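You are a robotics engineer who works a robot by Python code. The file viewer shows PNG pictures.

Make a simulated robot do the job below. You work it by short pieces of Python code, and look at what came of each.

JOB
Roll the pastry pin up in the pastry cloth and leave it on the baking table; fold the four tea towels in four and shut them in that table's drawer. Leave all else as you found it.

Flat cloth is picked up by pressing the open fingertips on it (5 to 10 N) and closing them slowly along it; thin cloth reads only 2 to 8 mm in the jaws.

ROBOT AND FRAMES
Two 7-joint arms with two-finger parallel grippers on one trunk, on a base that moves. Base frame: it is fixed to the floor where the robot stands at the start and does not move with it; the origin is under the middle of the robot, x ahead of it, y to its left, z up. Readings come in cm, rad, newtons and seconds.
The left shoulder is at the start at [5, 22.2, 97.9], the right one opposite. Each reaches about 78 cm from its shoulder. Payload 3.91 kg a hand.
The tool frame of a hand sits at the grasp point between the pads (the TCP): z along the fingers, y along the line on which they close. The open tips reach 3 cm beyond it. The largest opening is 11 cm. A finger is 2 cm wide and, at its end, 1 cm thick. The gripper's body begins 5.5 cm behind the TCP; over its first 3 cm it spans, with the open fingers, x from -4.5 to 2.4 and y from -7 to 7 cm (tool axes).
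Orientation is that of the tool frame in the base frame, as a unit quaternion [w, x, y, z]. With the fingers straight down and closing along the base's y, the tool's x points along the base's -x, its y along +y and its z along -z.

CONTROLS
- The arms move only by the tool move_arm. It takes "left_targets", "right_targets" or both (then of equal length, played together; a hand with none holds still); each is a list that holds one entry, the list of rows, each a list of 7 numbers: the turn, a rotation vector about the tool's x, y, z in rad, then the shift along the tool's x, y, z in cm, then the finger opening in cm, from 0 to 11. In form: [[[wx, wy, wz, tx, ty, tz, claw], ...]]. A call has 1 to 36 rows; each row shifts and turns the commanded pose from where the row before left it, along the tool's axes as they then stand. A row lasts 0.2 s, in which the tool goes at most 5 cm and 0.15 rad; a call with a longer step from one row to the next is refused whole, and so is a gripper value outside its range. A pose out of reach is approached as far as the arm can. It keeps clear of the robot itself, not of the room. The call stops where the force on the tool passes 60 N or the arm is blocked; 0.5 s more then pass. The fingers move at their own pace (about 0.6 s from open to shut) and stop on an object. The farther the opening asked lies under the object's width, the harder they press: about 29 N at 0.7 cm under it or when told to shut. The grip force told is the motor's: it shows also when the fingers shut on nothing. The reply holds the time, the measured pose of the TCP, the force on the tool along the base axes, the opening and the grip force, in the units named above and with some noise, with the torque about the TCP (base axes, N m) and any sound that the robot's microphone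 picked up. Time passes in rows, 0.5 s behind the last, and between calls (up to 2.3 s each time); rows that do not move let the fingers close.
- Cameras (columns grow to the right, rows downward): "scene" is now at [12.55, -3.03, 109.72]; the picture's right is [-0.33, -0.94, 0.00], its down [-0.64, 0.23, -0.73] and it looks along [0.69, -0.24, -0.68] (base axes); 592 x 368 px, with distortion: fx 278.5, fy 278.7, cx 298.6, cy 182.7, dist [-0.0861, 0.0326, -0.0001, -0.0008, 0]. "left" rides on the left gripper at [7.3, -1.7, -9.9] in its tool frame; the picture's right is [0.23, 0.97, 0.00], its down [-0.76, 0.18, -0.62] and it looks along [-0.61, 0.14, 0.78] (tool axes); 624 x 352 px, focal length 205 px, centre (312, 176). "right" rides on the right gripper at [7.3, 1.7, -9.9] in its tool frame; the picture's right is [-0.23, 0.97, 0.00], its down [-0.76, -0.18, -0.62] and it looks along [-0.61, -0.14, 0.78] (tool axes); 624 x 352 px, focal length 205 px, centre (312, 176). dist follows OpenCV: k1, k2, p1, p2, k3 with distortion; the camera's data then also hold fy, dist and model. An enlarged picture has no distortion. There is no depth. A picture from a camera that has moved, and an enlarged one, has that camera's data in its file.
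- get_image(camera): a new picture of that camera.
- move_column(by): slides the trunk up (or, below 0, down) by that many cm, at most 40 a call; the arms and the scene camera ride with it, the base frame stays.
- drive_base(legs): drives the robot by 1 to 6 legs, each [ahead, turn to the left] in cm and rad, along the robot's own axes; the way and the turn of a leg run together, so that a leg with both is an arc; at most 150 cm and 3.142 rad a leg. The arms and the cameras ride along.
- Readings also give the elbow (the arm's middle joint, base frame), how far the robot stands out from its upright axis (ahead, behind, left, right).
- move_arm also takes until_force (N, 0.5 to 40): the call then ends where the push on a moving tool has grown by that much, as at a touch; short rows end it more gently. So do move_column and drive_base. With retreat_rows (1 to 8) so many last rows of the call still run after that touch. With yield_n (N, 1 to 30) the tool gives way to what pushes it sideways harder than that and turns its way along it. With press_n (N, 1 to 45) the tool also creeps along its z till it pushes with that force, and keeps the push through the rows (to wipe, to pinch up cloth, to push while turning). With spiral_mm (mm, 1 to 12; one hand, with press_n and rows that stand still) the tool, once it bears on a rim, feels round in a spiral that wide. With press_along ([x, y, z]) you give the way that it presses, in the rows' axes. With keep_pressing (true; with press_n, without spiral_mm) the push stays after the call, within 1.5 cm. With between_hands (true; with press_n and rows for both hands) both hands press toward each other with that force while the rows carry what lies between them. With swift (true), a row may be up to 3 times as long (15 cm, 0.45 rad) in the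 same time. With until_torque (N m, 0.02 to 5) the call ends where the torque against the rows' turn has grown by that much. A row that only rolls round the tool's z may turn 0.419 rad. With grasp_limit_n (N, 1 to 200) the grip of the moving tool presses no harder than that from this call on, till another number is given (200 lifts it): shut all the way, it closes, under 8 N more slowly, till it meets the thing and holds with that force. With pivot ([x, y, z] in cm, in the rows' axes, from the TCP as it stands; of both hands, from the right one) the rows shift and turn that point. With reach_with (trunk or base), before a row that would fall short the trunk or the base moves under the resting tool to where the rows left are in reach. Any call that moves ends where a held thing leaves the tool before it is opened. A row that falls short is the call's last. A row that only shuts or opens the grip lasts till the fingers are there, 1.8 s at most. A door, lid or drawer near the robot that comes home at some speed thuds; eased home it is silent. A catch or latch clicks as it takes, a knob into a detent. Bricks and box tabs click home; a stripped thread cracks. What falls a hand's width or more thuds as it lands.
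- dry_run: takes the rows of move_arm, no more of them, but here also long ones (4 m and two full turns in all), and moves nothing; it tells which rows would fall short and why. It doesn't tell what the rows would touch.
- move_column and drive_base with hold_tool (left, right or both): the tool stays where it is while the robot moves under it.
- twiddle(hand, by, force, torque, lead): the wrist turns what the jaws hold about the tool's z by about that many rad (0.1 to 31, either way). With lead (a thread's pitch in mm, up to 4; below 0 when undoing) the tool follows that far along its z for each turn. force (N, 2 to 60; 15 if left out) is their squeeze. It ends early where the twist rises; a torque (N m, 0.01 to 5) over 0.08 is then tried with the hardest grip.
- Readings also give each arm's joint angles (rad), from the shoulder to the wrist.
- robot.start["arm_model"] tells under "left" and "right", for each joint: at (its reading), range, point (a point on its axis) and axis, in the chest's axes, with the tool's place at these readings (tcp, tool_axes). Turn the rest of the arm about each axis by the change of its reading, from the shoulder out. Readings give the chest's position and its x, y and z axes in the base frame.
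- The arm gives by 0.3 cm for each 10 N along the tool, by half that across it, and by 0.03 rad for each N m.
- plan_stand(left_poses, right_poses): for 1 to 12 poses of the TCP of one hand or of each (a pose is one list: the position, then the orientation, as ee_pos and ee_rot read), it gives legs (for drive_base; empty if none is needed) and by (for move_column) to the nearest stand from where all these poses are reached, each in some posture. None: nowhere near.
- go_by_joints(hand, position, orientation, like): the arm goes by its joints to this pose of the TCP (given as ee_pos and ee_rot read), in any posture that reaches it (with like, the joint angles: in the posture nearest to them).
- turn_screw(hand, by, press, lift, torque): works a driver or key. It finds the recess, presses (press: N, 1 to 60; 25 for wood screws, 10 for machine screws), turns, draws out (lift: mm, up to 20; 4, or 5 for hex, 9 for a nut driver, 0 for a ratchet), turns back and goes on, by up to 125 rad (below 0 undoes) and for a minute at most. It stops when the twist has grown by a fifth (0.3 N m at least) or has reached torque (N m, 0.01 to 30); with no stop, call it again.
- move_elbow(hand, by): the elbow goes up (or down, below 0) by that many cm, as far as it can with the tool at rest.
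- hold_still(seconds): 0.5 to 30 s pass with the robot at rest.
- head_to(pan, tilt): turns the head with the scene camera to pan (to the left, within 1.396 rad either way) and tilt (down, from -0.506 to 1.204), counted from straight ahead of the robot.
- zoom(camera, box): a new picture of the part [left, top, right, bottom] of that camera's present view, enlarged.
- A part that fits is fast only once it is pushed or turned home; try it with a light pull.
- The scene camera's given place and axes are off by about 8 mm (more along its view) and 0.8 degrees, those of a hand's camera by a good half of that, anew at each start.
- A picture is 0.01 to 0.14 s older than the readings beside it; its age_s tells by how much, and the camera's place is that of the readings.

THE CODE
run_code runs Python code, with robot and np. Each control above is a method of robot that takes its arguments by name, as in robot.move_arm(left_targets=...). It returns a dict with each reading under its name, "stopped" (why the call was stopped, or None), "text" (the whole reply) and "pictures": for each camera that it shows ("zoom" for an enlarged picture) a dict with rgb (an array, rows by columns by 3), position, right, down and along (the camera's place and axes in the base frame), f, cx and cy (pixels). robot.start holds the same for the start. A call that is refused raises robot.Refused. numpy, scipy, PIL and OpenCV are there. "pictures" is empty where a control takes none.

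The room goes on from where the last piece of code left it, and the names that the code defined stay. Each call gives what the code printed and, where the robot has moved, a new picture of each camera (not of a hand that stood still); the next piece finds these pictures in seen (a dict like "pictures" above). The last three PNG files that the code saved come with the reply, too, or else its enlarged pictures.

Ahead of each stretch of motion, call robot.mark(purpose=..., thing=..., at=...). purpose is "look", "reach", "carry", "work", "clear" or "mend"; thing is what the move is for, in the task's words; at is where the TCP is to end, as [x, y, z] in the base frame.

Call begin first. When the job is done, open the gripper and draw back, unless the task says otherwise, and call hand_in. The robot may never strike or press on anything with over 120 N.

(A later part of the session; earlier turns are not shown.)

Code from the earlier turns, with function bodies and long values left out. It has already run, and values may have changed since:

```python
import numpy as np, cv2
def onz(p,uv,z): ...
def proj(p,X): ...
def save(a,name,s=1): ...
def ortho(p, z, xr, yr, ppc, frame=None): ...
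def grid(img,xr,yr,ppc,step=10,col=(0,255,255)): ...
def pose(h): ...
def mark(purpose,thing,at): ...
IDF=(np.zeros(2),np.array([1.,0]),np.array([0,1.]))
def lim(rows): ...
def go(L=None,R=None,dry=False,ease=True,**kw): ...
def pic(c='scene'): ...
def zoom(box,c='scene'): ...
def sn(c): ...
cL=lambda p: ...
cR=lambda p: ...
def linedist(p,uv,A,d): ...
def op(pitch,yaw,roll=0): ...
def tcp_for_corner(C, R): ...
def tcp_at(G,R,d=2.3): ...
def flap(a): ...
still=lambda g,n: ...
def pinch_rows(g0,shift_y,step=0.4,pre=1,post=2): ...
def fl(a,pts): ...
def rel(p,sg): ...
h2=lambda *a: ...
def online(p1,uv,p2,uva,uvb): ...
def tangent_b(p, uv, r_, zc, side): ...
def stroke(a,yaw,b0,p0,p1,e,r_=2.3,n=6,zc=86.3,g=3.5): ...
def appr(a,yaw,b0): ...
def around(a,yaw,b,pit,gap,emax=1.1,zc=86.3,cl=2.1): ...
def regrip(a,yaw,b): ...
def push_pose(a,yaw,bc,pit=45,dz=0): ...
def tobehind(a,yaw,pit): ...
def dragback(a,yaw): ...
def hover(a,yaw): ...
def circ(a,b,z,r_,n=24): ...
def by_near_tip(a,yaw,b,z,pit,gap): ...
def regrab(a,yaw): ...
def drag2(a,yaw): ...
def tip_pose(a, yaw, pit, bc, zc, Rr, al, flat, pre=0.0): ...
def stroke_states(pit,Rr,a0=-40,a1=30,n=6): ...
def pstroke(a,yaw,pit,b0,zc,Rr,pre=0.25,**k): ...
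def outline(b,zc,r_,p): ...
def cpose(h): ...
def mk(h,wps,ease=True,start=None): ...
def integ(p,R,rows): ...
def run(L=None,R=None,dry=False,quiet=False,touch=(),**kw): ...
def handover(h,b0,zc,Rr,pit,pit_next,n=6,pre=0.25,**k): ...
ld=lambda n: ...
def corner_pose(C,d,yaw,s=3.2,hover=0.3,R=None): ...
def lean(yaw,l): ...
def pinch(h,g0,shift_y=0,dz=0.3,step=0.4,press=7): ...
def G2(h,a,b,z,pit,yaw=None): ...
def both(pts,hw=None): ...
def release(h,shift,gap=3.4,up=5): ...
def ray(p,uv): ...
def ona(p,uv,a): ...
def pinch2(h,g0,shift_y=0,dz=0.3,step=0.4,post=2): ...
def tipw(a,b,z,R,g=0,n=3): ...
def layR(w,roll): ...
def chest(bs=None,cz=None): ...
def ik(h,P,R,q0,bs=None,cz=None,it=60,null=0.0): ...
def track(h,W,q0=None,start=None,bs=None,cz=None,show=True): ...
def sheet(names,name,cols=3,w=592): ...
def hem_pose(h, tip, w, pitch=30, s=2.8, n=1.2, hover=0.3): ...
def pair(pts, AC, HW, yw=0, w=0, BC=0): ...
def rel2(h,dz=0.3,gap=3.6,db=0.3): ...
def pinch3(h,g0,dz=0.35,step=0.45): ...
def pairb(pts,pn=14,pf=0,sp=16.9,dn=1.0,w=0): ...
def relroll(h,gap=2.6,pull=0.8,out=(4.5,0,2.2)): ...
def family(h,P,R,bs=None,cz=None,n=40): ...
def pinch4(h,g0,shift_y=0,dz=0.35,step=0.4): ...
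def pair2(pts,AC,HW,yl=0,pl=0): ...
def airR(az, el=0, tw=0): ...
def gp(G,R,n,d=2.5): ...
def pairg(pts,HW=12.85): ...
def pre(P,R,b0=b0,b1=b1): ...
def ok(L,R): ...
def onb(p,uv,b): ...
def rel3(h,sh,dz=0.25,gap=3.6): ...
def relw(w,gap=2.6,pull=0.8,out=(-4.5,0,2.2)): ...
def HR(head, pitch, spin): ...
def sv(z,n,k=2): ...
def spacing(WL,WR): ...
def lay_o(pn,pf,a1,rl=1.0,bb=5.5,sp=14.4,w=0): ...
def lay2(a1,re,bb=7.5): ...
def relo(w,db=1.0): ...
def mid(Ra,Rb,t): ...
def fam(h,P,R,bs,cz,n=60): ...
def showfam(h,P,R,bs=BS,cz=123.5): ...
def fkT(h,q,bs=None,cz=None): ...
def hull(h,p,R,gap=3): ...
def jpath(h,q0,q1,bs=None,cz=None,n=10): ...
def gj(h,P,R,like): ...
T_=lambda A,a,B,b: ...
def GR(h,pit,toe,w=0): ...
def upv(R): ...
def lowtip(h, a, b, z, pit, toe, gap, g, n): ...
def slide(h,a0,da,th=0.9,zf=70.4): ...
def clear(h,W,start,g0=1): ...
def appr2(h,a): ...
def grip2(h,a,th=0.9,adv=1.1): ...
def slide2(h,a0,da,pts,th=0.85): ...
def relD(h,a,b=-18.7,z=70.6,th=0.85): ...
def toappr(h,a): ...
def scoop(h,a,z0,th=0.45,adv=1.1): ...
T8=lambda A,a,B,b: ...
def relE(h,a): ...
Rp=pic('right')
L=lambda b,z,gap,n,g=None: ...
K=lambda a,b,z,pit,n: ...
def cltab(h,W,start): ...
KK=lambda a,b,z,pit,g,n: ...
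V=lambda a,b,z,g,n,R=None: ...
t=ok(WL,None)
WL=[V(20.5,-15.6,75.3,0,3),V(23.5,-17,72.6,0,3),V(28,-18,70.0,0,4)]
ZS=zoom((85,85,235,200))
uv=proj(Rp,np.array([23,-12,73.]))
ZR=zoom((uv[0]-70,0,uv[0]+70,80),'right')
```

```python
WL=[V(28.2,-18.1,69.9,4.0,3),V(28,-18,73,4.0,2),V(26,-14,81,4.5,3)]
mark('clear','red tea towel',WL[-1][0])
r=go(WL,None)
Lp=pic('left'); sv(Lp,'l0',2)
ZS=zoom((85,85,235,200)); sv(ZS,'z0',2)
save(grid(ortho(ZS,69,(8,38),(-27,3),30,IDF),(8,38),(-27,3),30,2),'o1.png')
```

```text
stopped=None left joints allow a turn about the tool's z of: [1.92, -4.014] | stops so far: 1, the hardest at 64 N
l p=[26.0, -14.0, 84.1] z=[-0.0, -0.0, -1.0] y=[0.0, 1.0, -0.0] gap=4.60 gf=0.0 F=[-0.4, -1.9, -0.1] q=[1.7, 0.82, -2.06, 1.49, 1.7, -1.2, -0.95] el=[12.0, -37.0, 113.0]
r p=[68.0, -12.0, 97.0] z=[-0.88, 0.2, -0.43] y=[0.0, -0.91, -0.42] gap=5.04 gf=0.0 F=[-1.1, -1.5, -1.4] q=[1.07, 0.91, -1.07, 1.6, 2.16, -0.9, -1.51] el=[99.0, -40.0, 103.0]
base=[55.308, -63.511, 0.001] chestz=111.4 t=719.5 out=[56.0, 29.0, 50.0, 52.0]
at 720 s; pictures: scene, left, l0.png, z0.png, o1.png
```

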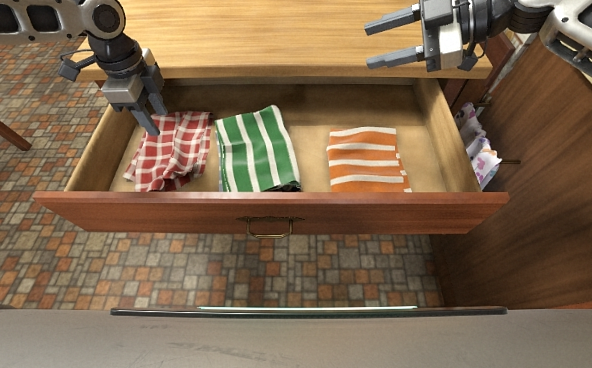

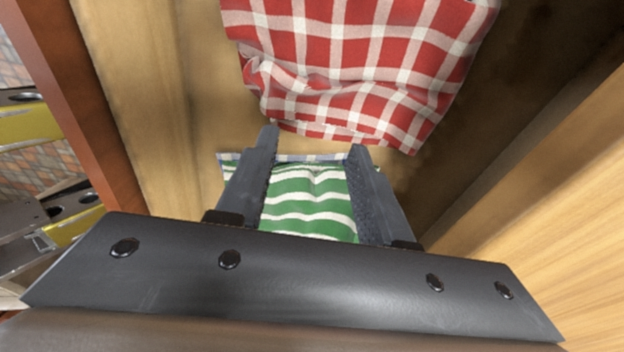

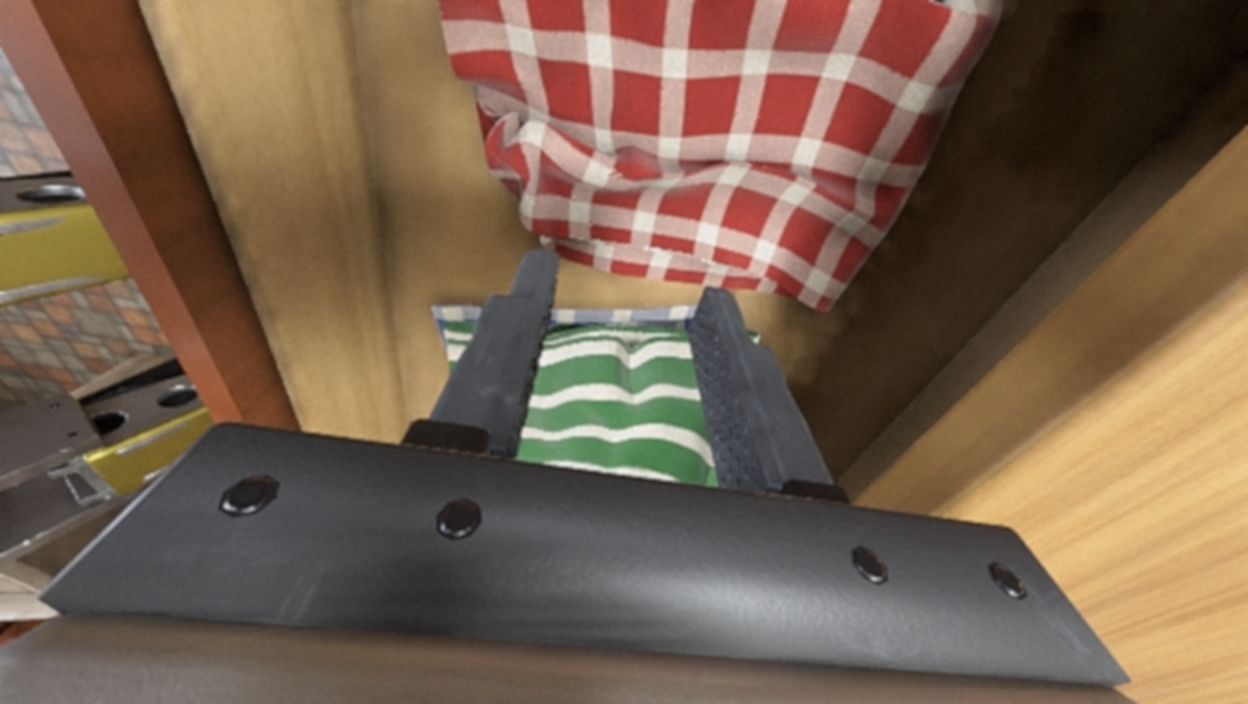

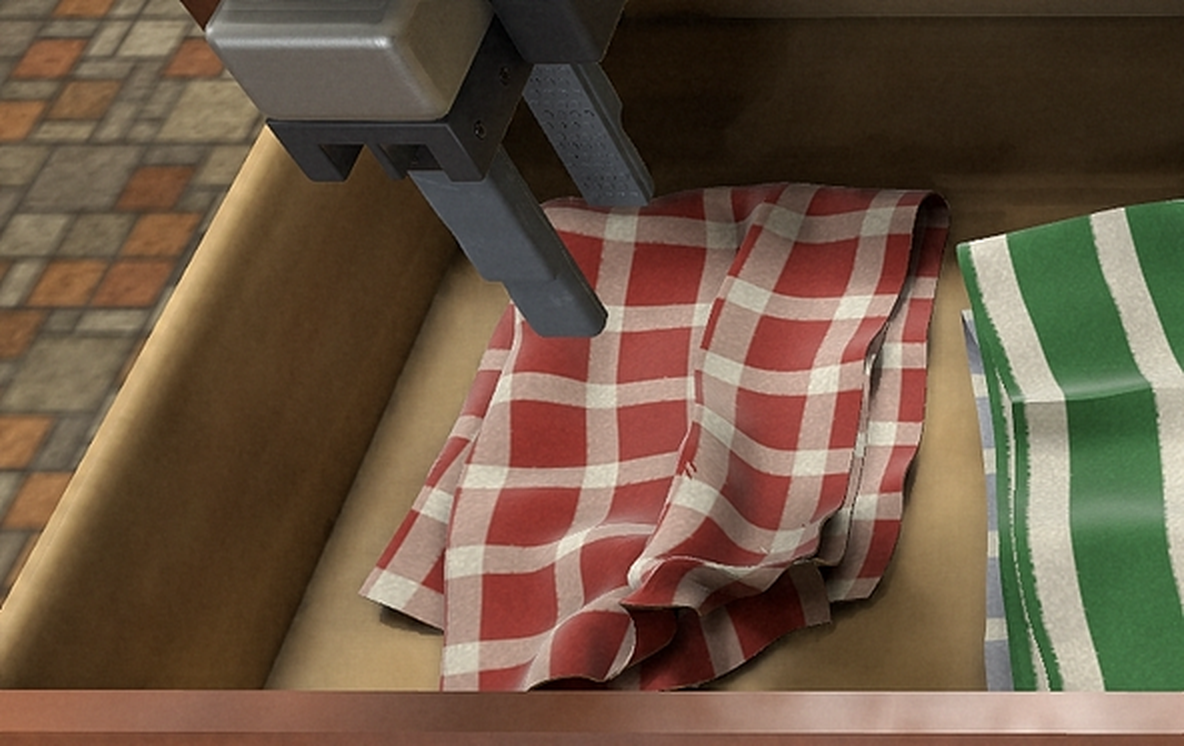

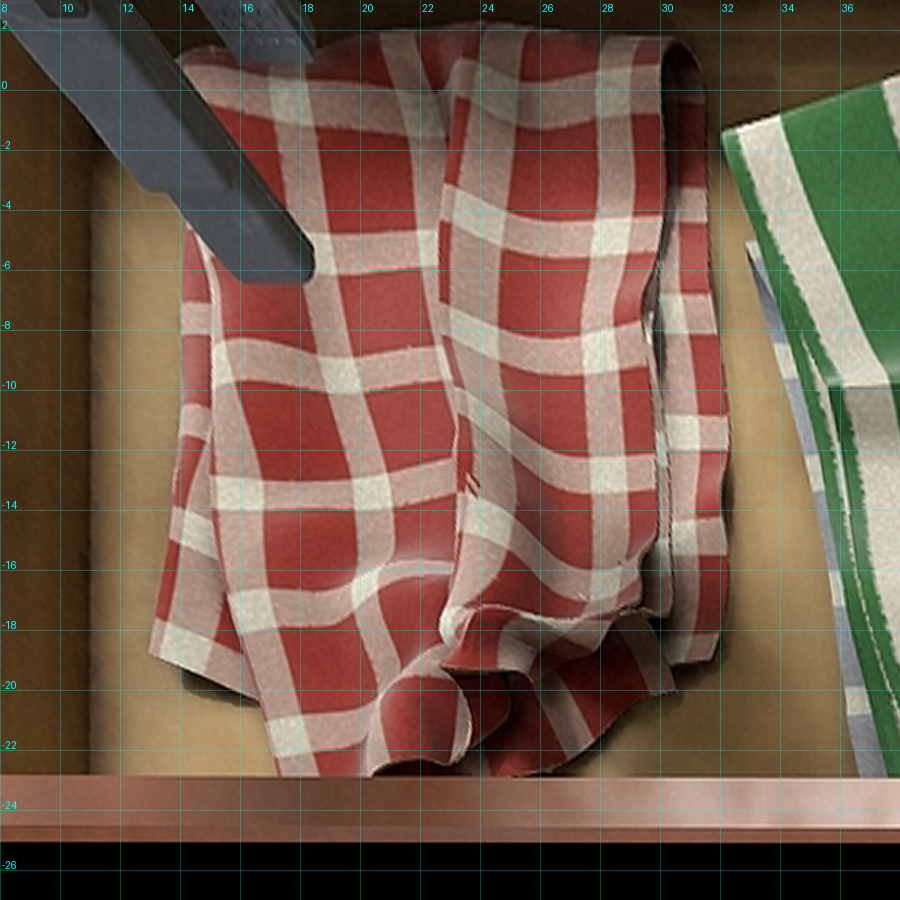

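```python
ZL=zoom((225,25,345,140),'left'); sv(ZL,'l0',2)
Z1_=zoom((145,150,205,194)); sv(Z1_,'z1',2)
uv=proj(Rp,np.array([26,-18,70.])); print(uv); ZR=zoom((uv[0]-40,0,uv[0]+35,45),'right'); sv(ZR,'r0',2)
```

```text
[379.49746412  34.68864288]
at 720 s; pictures: l0.png, z1.png, r0.png
```

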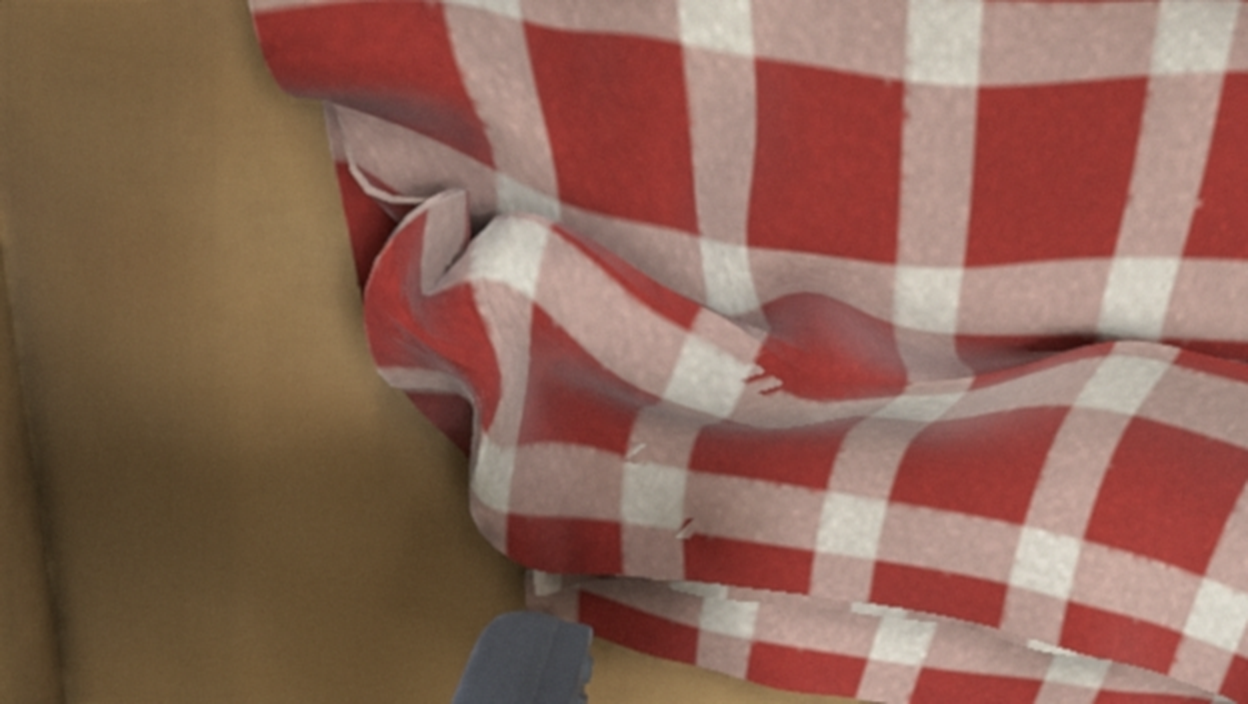

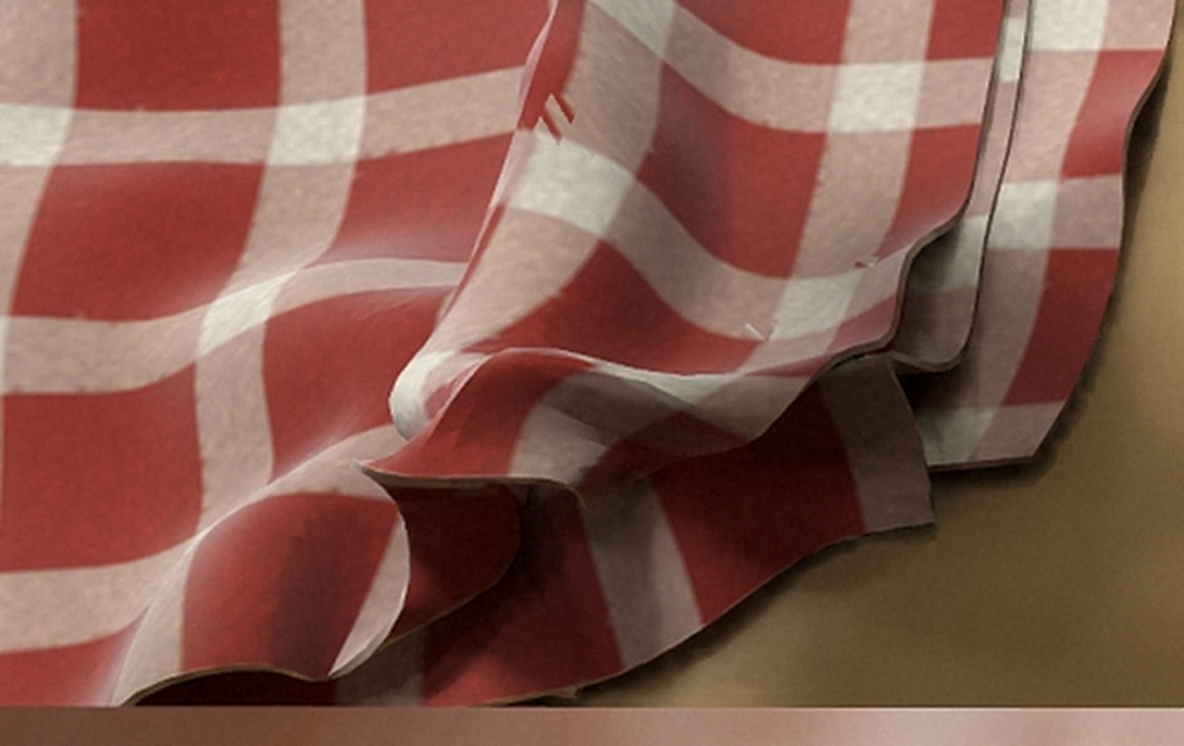

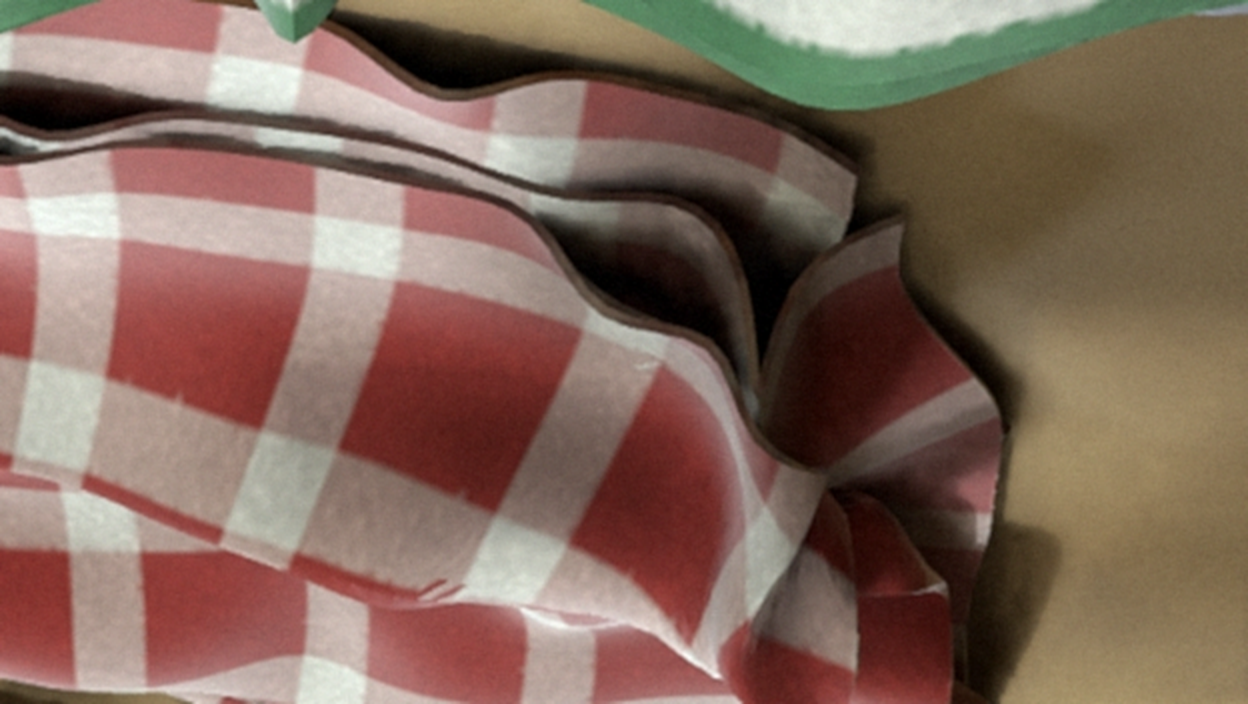

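```python
print('corner',T_(ZL,(380,372),Z1_,(585,505)),T_(ZR,(848,520),Z1_,(585,505)))
print('tail edge stripe',T_(ZL,(372,350),Z1_,(510,478)),T_(ZR,(857,668),Z1_,(510,478)))
print('tail kink',T_(ZL,(465,190),Z1_,(358,463)))
print('hem stripe',T_(ZL,(505,555),Z1_,(810,380)),T_(ZR,(780,463),Z1_,(810,380)),T_(ZR,(828,483),Z1_,(752,440)))
print('crest',T_(ZR,(718,676),Z1_,(600,368)))
print('third corner',T_(ZR,(902,218),Z1_,(933,523)))
print('third wave',T_(ZR,(758,400),Z1_,(888,357)))
print('floor corner',T_(ZR,(857,175),Z1_,(1035,457)))
```

```text
corner [array([ 26.49, -20.79,  70.43]), array([0.14, 0.14])] [array([ 26.19, -20.27,  69.52]), array([0.15, 0.15])]
tail edge stripe [array([ 25.87, -20.79,  71.18]), array([0.06, 0.06])] [array([ 26.09, -20.98,  71.32]), array([0.13, 0.13])]
tail kink [array([ 23.32, -19.78,  70.18]), array([0.11, 0.11])]
hem stripe [array([ 29.13, -18.61,  70.36]), array([0.07, 0.07])] [array([ 29.18, -18.81,  70.38]), array([0.12, 0.12])] [array([ 28.49, -19.61,  70.16]), array([0.1, 0.1])]
crest [array([ 26.88, -19.22,  71.83]), array([0.22, 0.22])]
third corner [array([ 30.1 , -19.42,  67.75]), array([0.13, 0.13])]
third wave [array([ 30.  , -18.23,  70.08]), array([0.11, 0.11])]
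floor corner [array([ 31.45, -18.56,  68.1 ]), array([0.12, 0.12])]
at 720 s; pictures: none, as the robot has not moved
```

```python
print('tail edge',np.round(onz(Lp,(221,10),69),1),np.round(onz(Lp,(228,38),69),1),np.round(onz(Lp,(243,82),68.3),1))
WL=[V(26.2,-19.9,74.5,3.8,4),V(26.2,-20.2,70.5,3.6,3),V(26.2,-20.2,70.5,0.75,5),V(26.2,-20.2,70.5,0,1),V(26.2,-20.2,70.5,0,1)]
t=ok(WL,None); print(t,lim(mk('left',WL)),np.min(clear('left',WL,pose('left')),0))
if t.startswith('every row'):
    mark('mend','red tea towel',WL[-1][0])
    r=go(WL,None)
ZL=zoom((200,60,440,200),'left'); sv(ZL,'l0',1.6)
ZR=zoom((uv[0]-40,0,uv[0]+35,55),'right'); sv(ZR,'r0',1.6)
```

```text
tail edge [ 20.7 -23.5  69. ] [ 22.8 -23.   69. ] [ 26.7 -21.6  68.3]
every row is in reach (14, 2.62, 0.001) [ 2.2  7.7 79. ]
stopped=None left joints allow a turn about the tool's z of: [2.094, -3.665] | stops so far: 1, the hardest at 64 N
l p=[26.2, -20.2, 73.4] z=[-0.0, -0.0, -1.0] y=[0.0, 1.0, -0.0] gap=0.29 gf=29.4 F=[-1.4, -0.6, 0.7] q=[1.52, 0.87, -2.16, 1.63, 1.49, -0.95, -0.78] el=[11.0, -38.0, 109.0]
r p=[68.0, -12.0, 97.0] z=[-0.88, 0.2, -0.43] y=[0.0, -0.91, -0.42] gap=5.04 gf=0.0 F=[-1.2, -1.8, -1.1] q=[1.07, 0.91, -1.07, 1.6, 2.16, -0.91, -1.51] el=[99.0, -40.0, 103.0]
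base=[55.308, -63.511, 0.001] chestz=111.4 t=723.2 out=[56.0, 29.0, 51.0, 52.0]
at 723 s; pictures: scene, left, l0.png, r0.png
```

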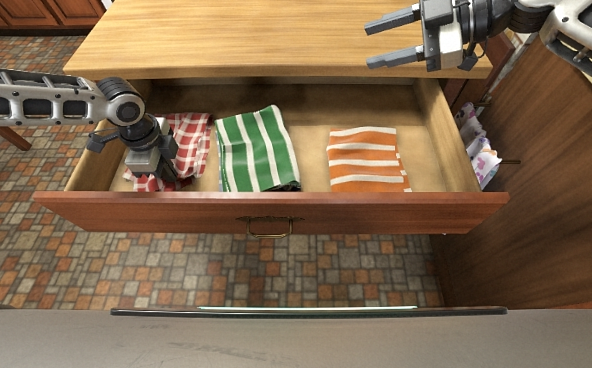

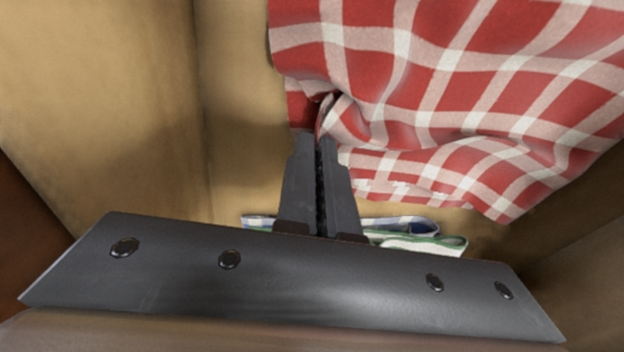

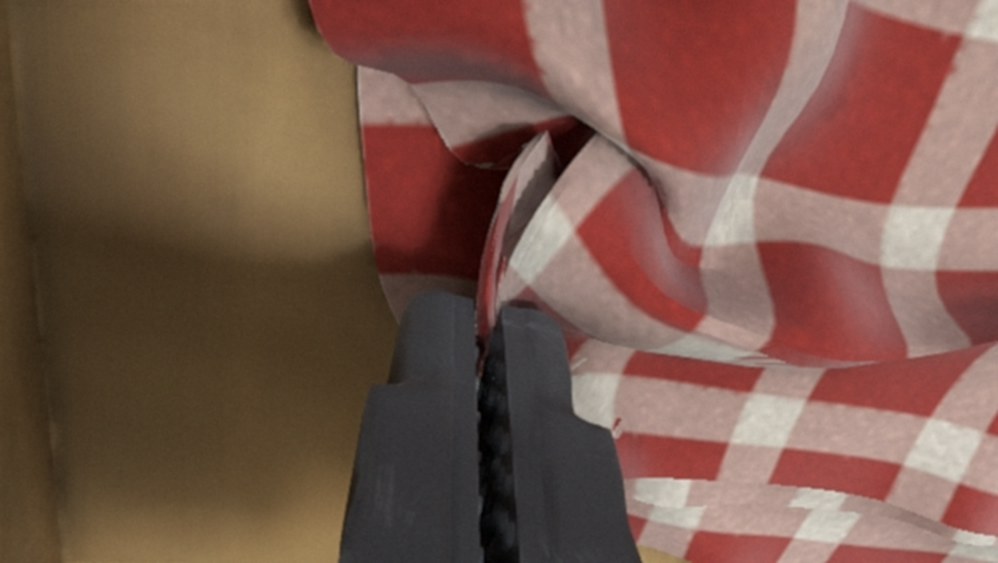

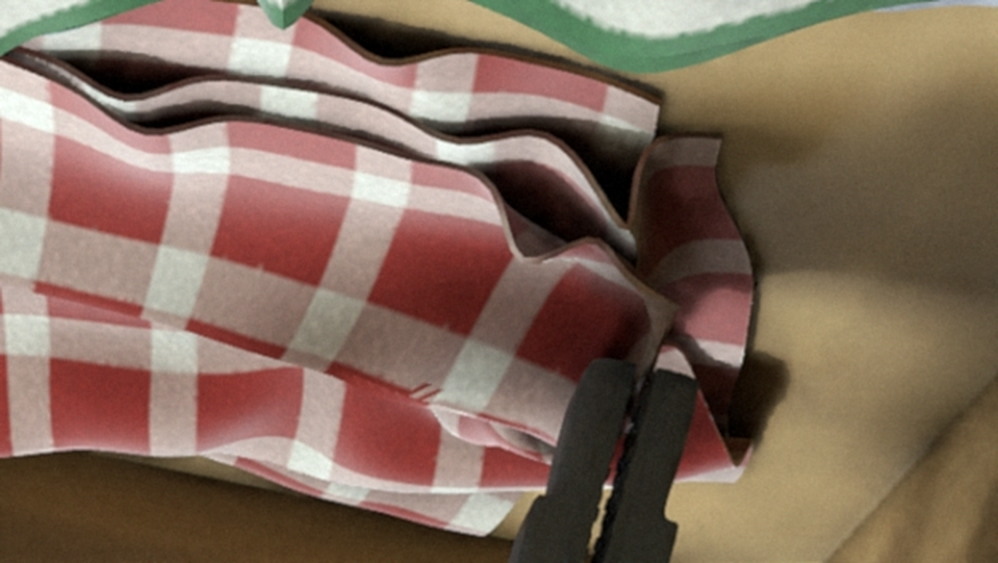

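```python
WL=[V(28,-20.5,71.2,0,2),V(32.3,-20.8,70.8,0,5)]
mark('mend','red tea towel',WL[-1][0])
r=go(WL,None)
sv(pic('left'),'l0',2)
ZS=zoom((85,85,235,200)); sv(ZS,'z0',2)
ZR=zoom((uv[0]-90,0,uv[0]+40,74),'right'); sv(ZR,'r0',1.6)
```

```text
stopped=None left joints allow a turn about the tool's z of: [2.269, -3.665] | stops so far: 1, the hardest at 64 N
l p=[32.3, -20.8, 73.8] z=[-0.0, -0.0, -1.0] y=[0.0, 1.0, -0.0] gap=0.29 gf=29.6 F=[-3.2, -1.0, 0.7] q=[1.52, 0.75, -2.15, 1.69, 1.45, -0.98, -0.58] el=[14.0, -36.0, 109.0]
r p=[68.0, -12.0, 96.9] z=[-0.88, 0.2, -0.43] y=[-0.0, -0.91, -0.42] gap=5.04 gf=0.0 F=[-1.1, -1.7, -1.2] q=[1.07, 0.91, -1.07, 1.6, 2.16, -0.91, -1.51] el=[99.0, -40.0, 103.0]
base=[55.308, -63.511, 0.001] chestz=111.3 t=725.0 out=[56.0, 29.0, 49.0, 52.0]
at 725 s; pictures: scene, left, l0.png, z0.png, r0.png
```

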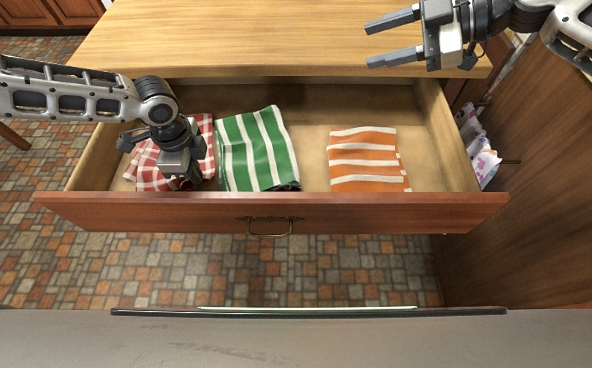

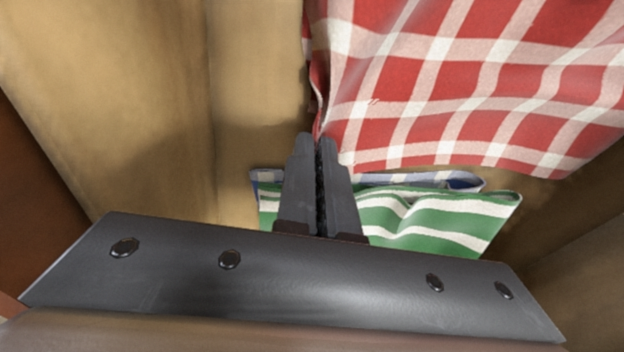

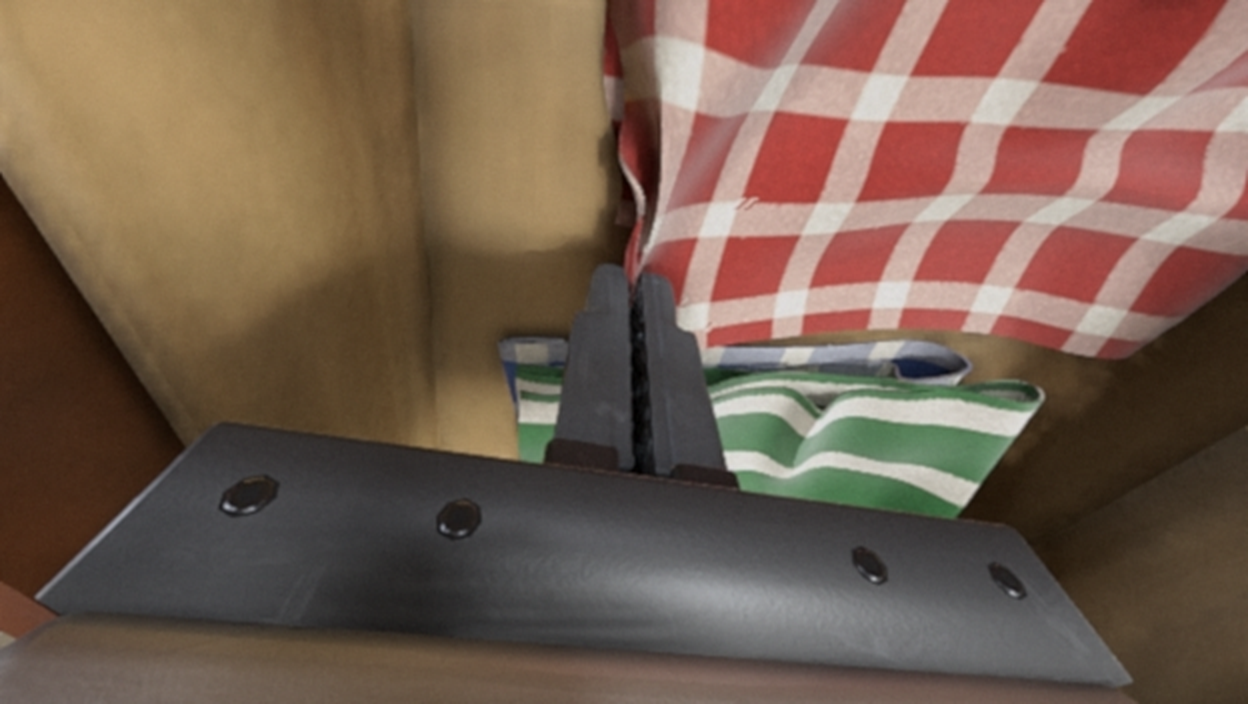

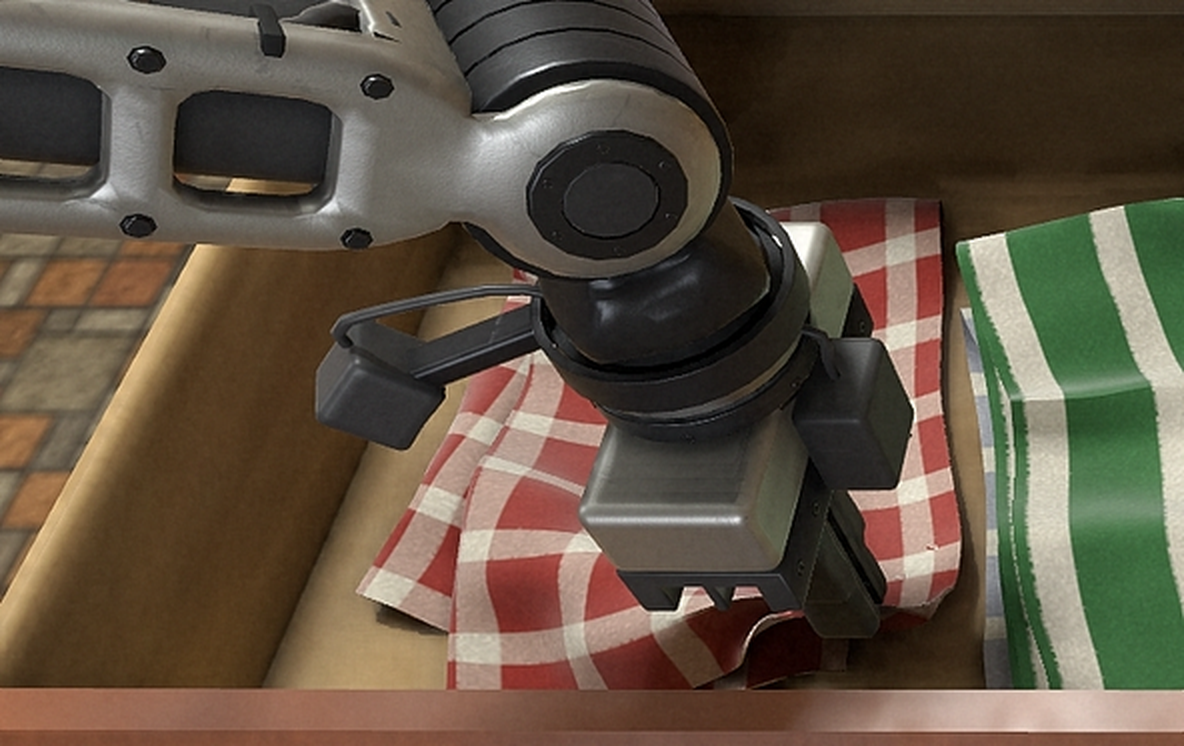

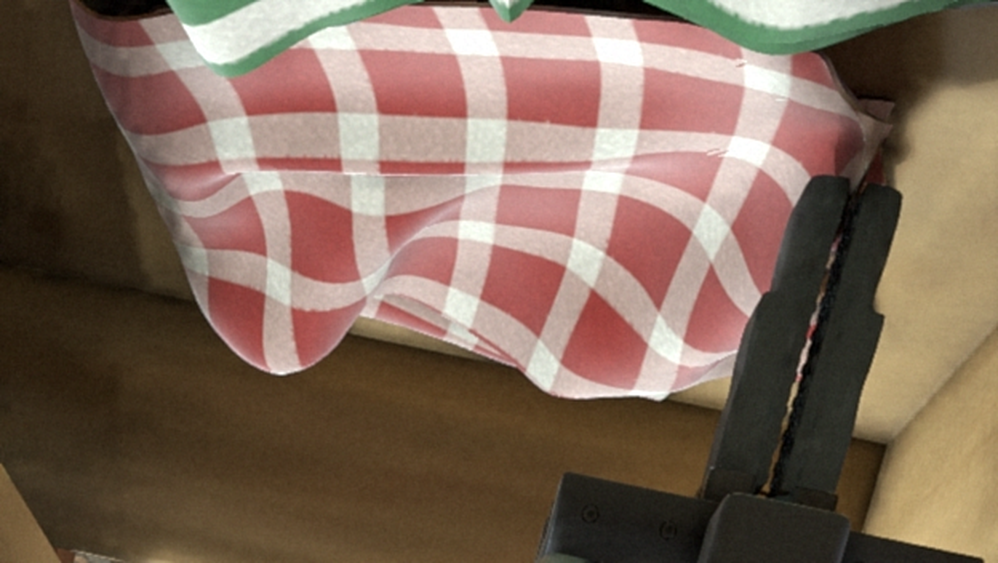

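```python
Rm=GR('left',-10,0)
WL=[V(32.2,-21.9,69.9,0,2,Rm),V(32.2,-22.3,70.1,3.6,3,Rm),V(31,-22.3,74,3.6,2,Rm),V(26,-20,80,2,3,GR('left',-12,0))]
t=ok(WL,None); print(t,lim(mk('left',WL)),np.min(clear('left',WL,pose('left')),0))
if t.startswith('every row'):
    mark('clear','red tea towel',WL[-1][0])
    r=go(WL,None)
Lp=pic('left'); sv(Lp,'l0',2)
ZS=zoom((85,85,235,200)); sv(ZS,'z0',2)
ZR=zoom((uv[0]-90,0,uv[0]+40,74),'right'); sv(ZR,'r0',1.6)
```

```text
every row is in reach (10, 3.25, 0.098) [ 1.7 12.3 77.1]
stopped=None left joints allow a turn about the tool's z of: [1.92, -4.014] | stops so far: 1, the hardest at 64 N
l p=[25.9, -19.4, 82.9] z=[0.01, -0.21, -0.98] y=[-0.0, 0.98, -0.21] gap=2.02 gf=0.1 F=[-1.1, -0.8, -0.1] q=[1.68, 0.86, -2.06, 1.55, 1.79, -1.33, -0.96] el=[11.0, -38.0, 113.0]
r p=[68.0, -12.0, 97.0] z=[-0.88, 0.2, -0.43] y=[0.0, -0.91, -0.42] gap=5.04 gf=0.0 F=[-1.0, -1.7, -1.0] q=[1.07, 0.91, -1.07, 1.6, 2.16, -0.91, -1.5] el=[99.0, -40.0, 103.0]
base=[55.311, -63.52, 0.001] chestz=111.3 t=727.5 out=[56.0, 29.0, 51.0, 52.0]
at 727 s; pictures: scene, left, l0.png, z0.png, r0.png
```

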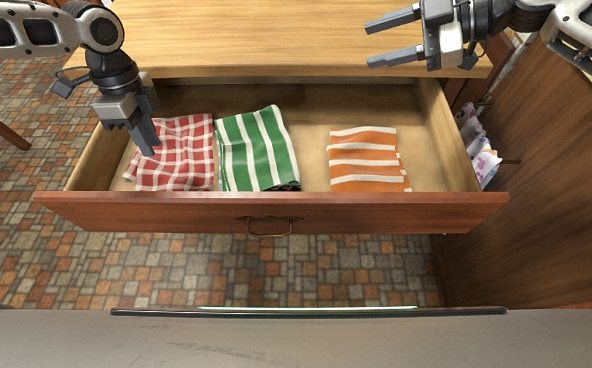

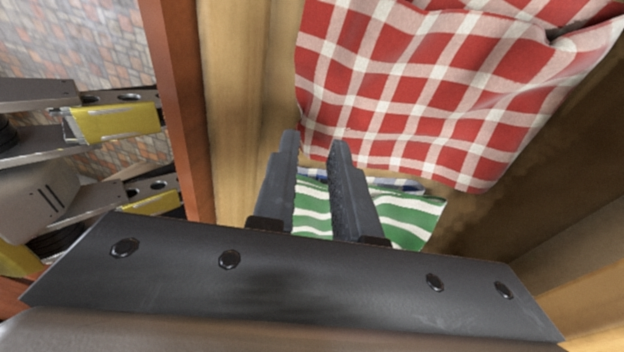

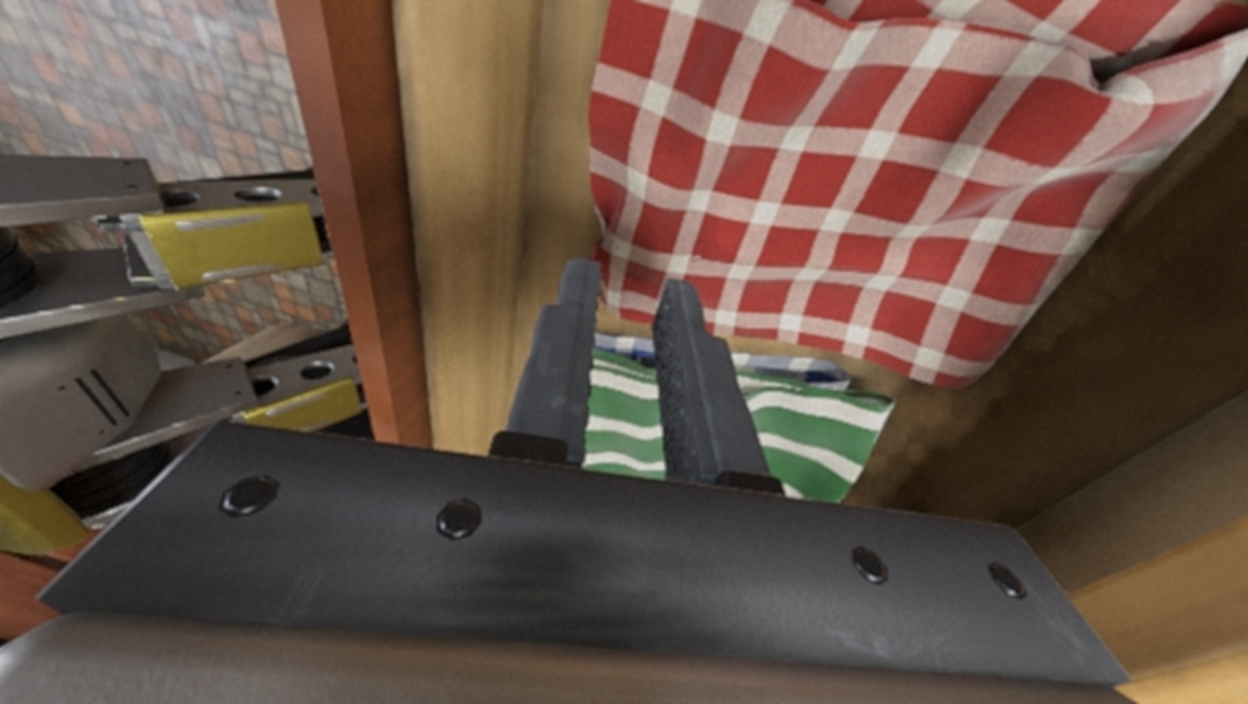

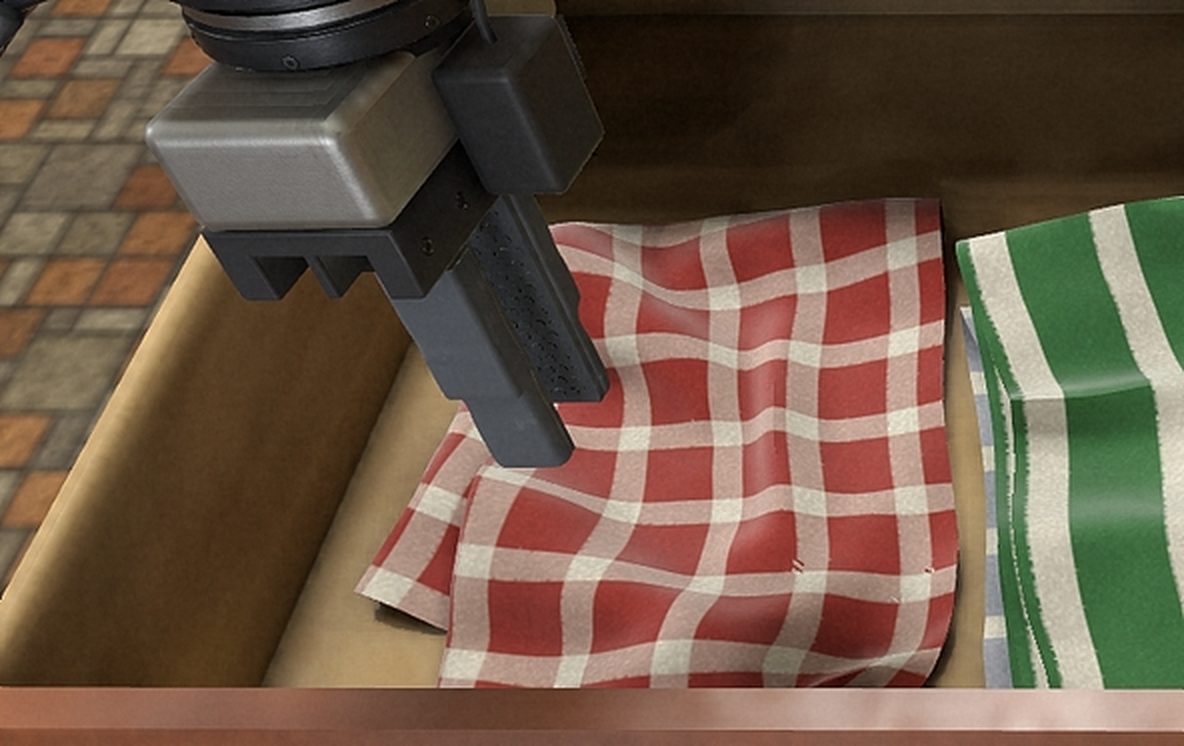

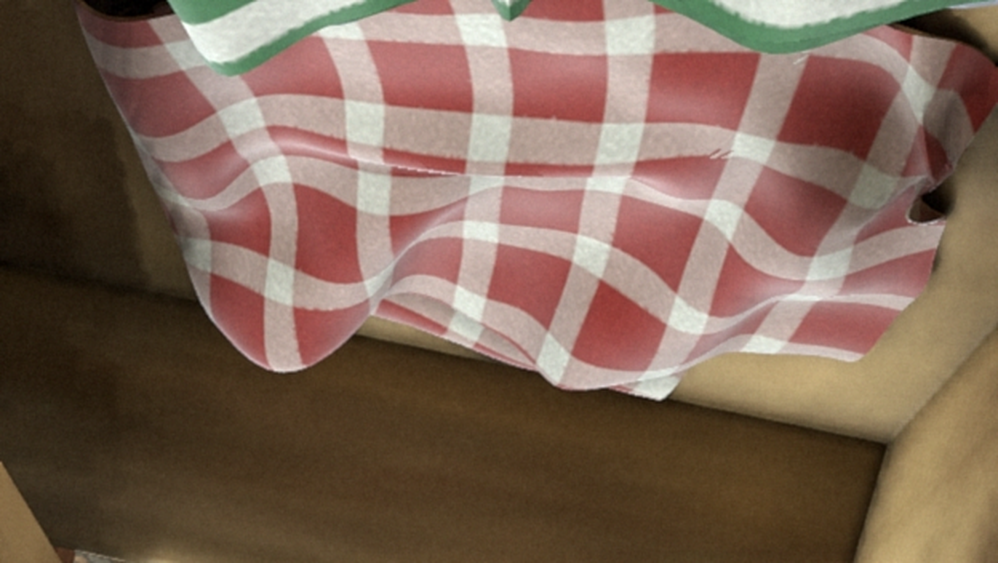

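```python
ZL=zoom((330,0,624,120),'left'); sv(ZL,'l0',2)
ZR=zoom((uv[0]-70,20,uv[0]+20,71),'right'); sv(ZR,'r0',2)
Z1_=zoom((115,140,175,194)); sv(Z1_,'z1',2)
```

```text
at 727 s; pictures: l0.png, r0.png, z1.png
```

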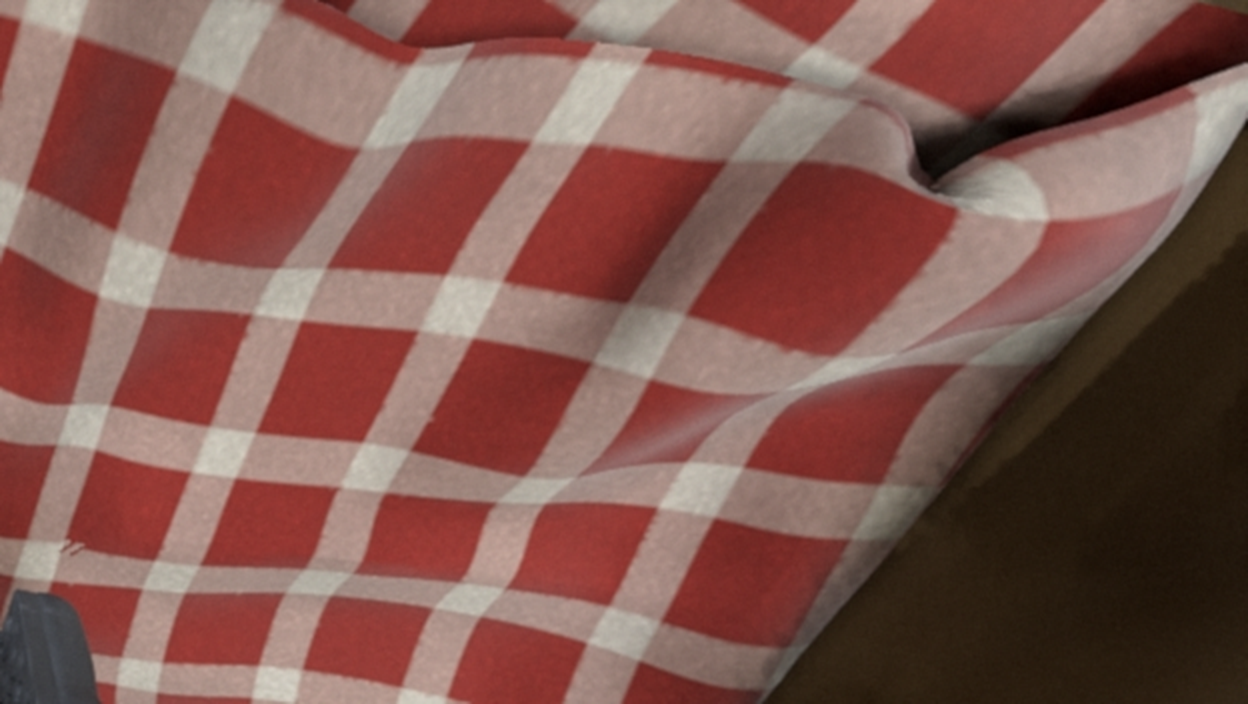

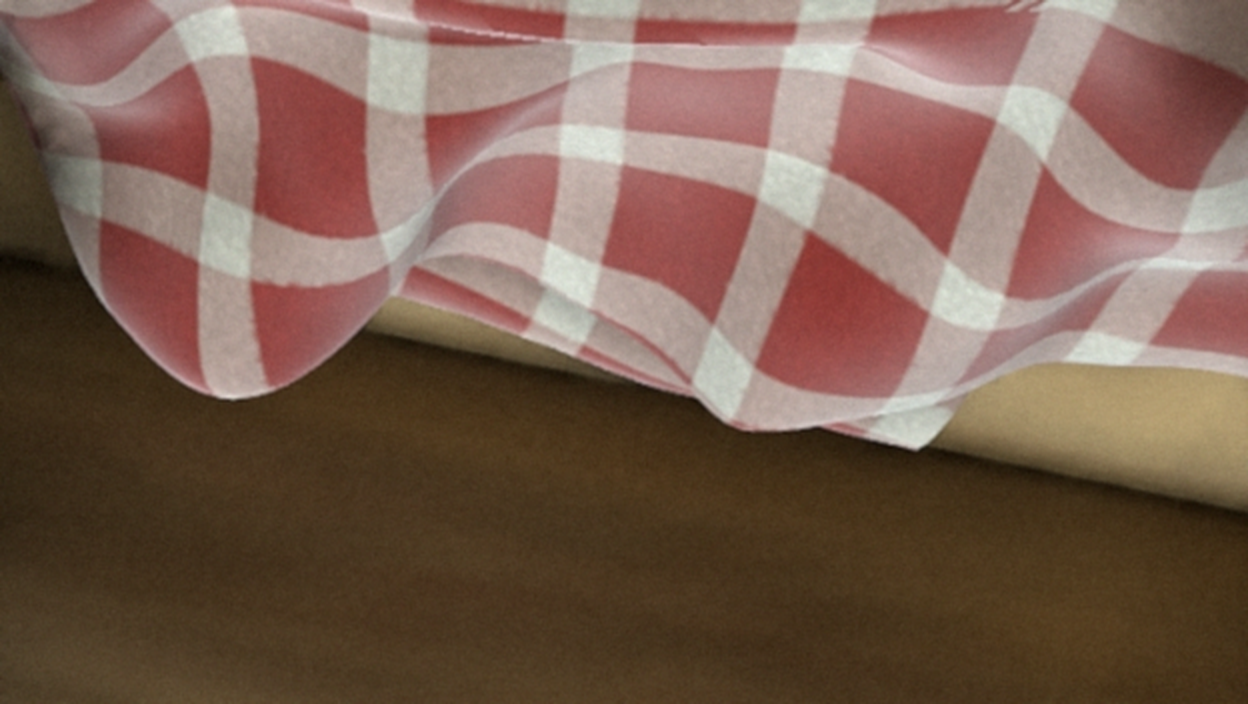

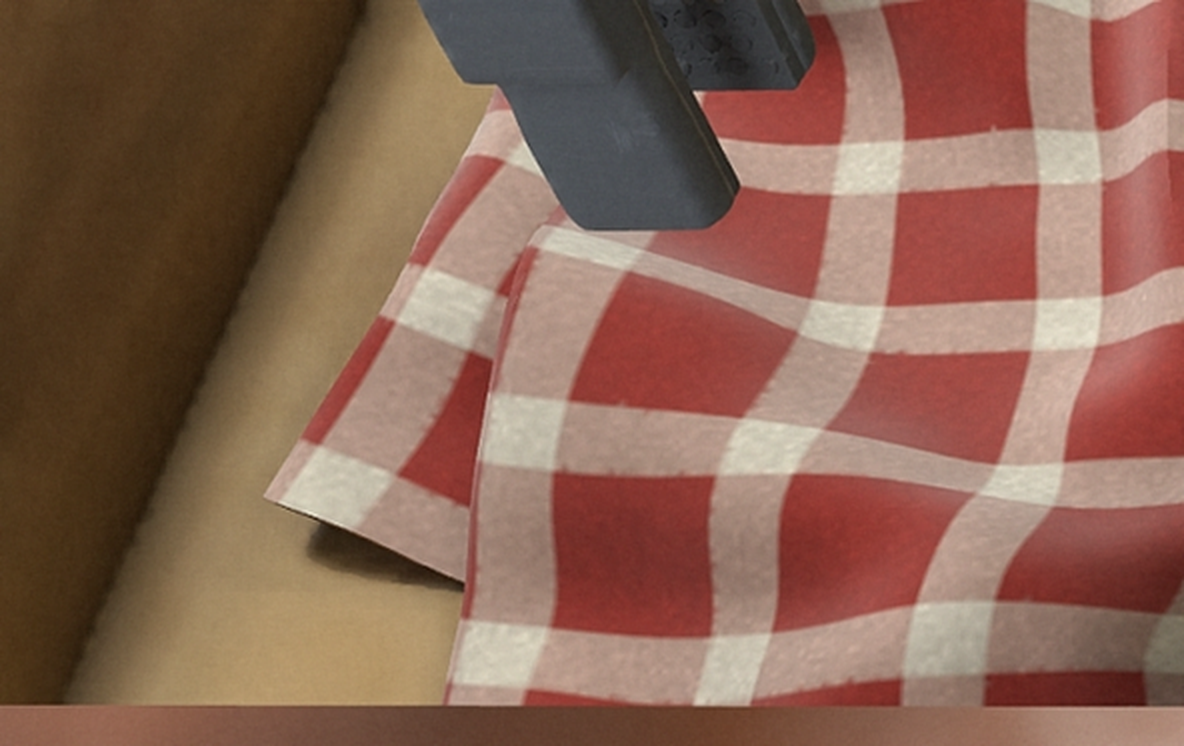

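```python
for n,l,r_,s_ in [('Se',(40,5),(1105,348),(505,653)),('Sd',(225,45),(915,410),(525,432)),('Sc',(420,100),(722,372),(590,250)),('Sb',(590,95),(567,280),None),('d2',(130,270),(968,297),(768,450)),('c2',(290,295),(793,187),(842,325))]:
    print(n,T_(ZL,l,ZR,r_), T_(ZR,r_,Z1_,s_) if s_ else '')
print('lower corner',T_(ZR,(918,450),Z1_,(265,497)))
print('peak',T_(ZL,(1005,190),ZR,(410,240)),T_(ZL,(1225,100),ZR,(235,398)))
```

```text
Se [array([ 17.94, -21.75,  68.34]), array([0., 0.])] [array([ 17.7 , -21.67,  68.37]), array([0.17, 0.17])]
Sd [array([ 17.83, -18.26,  70.01]), array([0.28, 0.28])] [array([ 17.91, -18.43,  70.14]), array([0.15, 0.15])]
Sc [array([ 17.8 , -14.47,  70.05]), array([0.26, 0.26])] [array([ 17.82, -14.62,  70.12]), array([0.15, 0.15])]
Sb [array([ 16.95, -11.16,  68.65]), array([0.18, 0.18])] 
d2 [array([ 21.83, -18.46,  69.62]), array([0.16, 0.16])] [array([ 21.82, -18.52,  69.73]), array([0.15, 0.15])]
c2 [array([ 21.56, -14.85,  68.35]), array([0.24, 0.24])] [array([ 21.54, -14.99,  68.41]), array([0.15, 0.15])]
lower corner [array([ 13.17, -19.05,  69.03]), array([0.21, 0.21])]
peak [array([17.16, -6.48, 69.84]), array([2.08, 2.08])] [array([15.46, -4.57, 71.8 ]), array([0.76, 0.76])]
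at 727 s; pictures: none, as the robot has not moved
```

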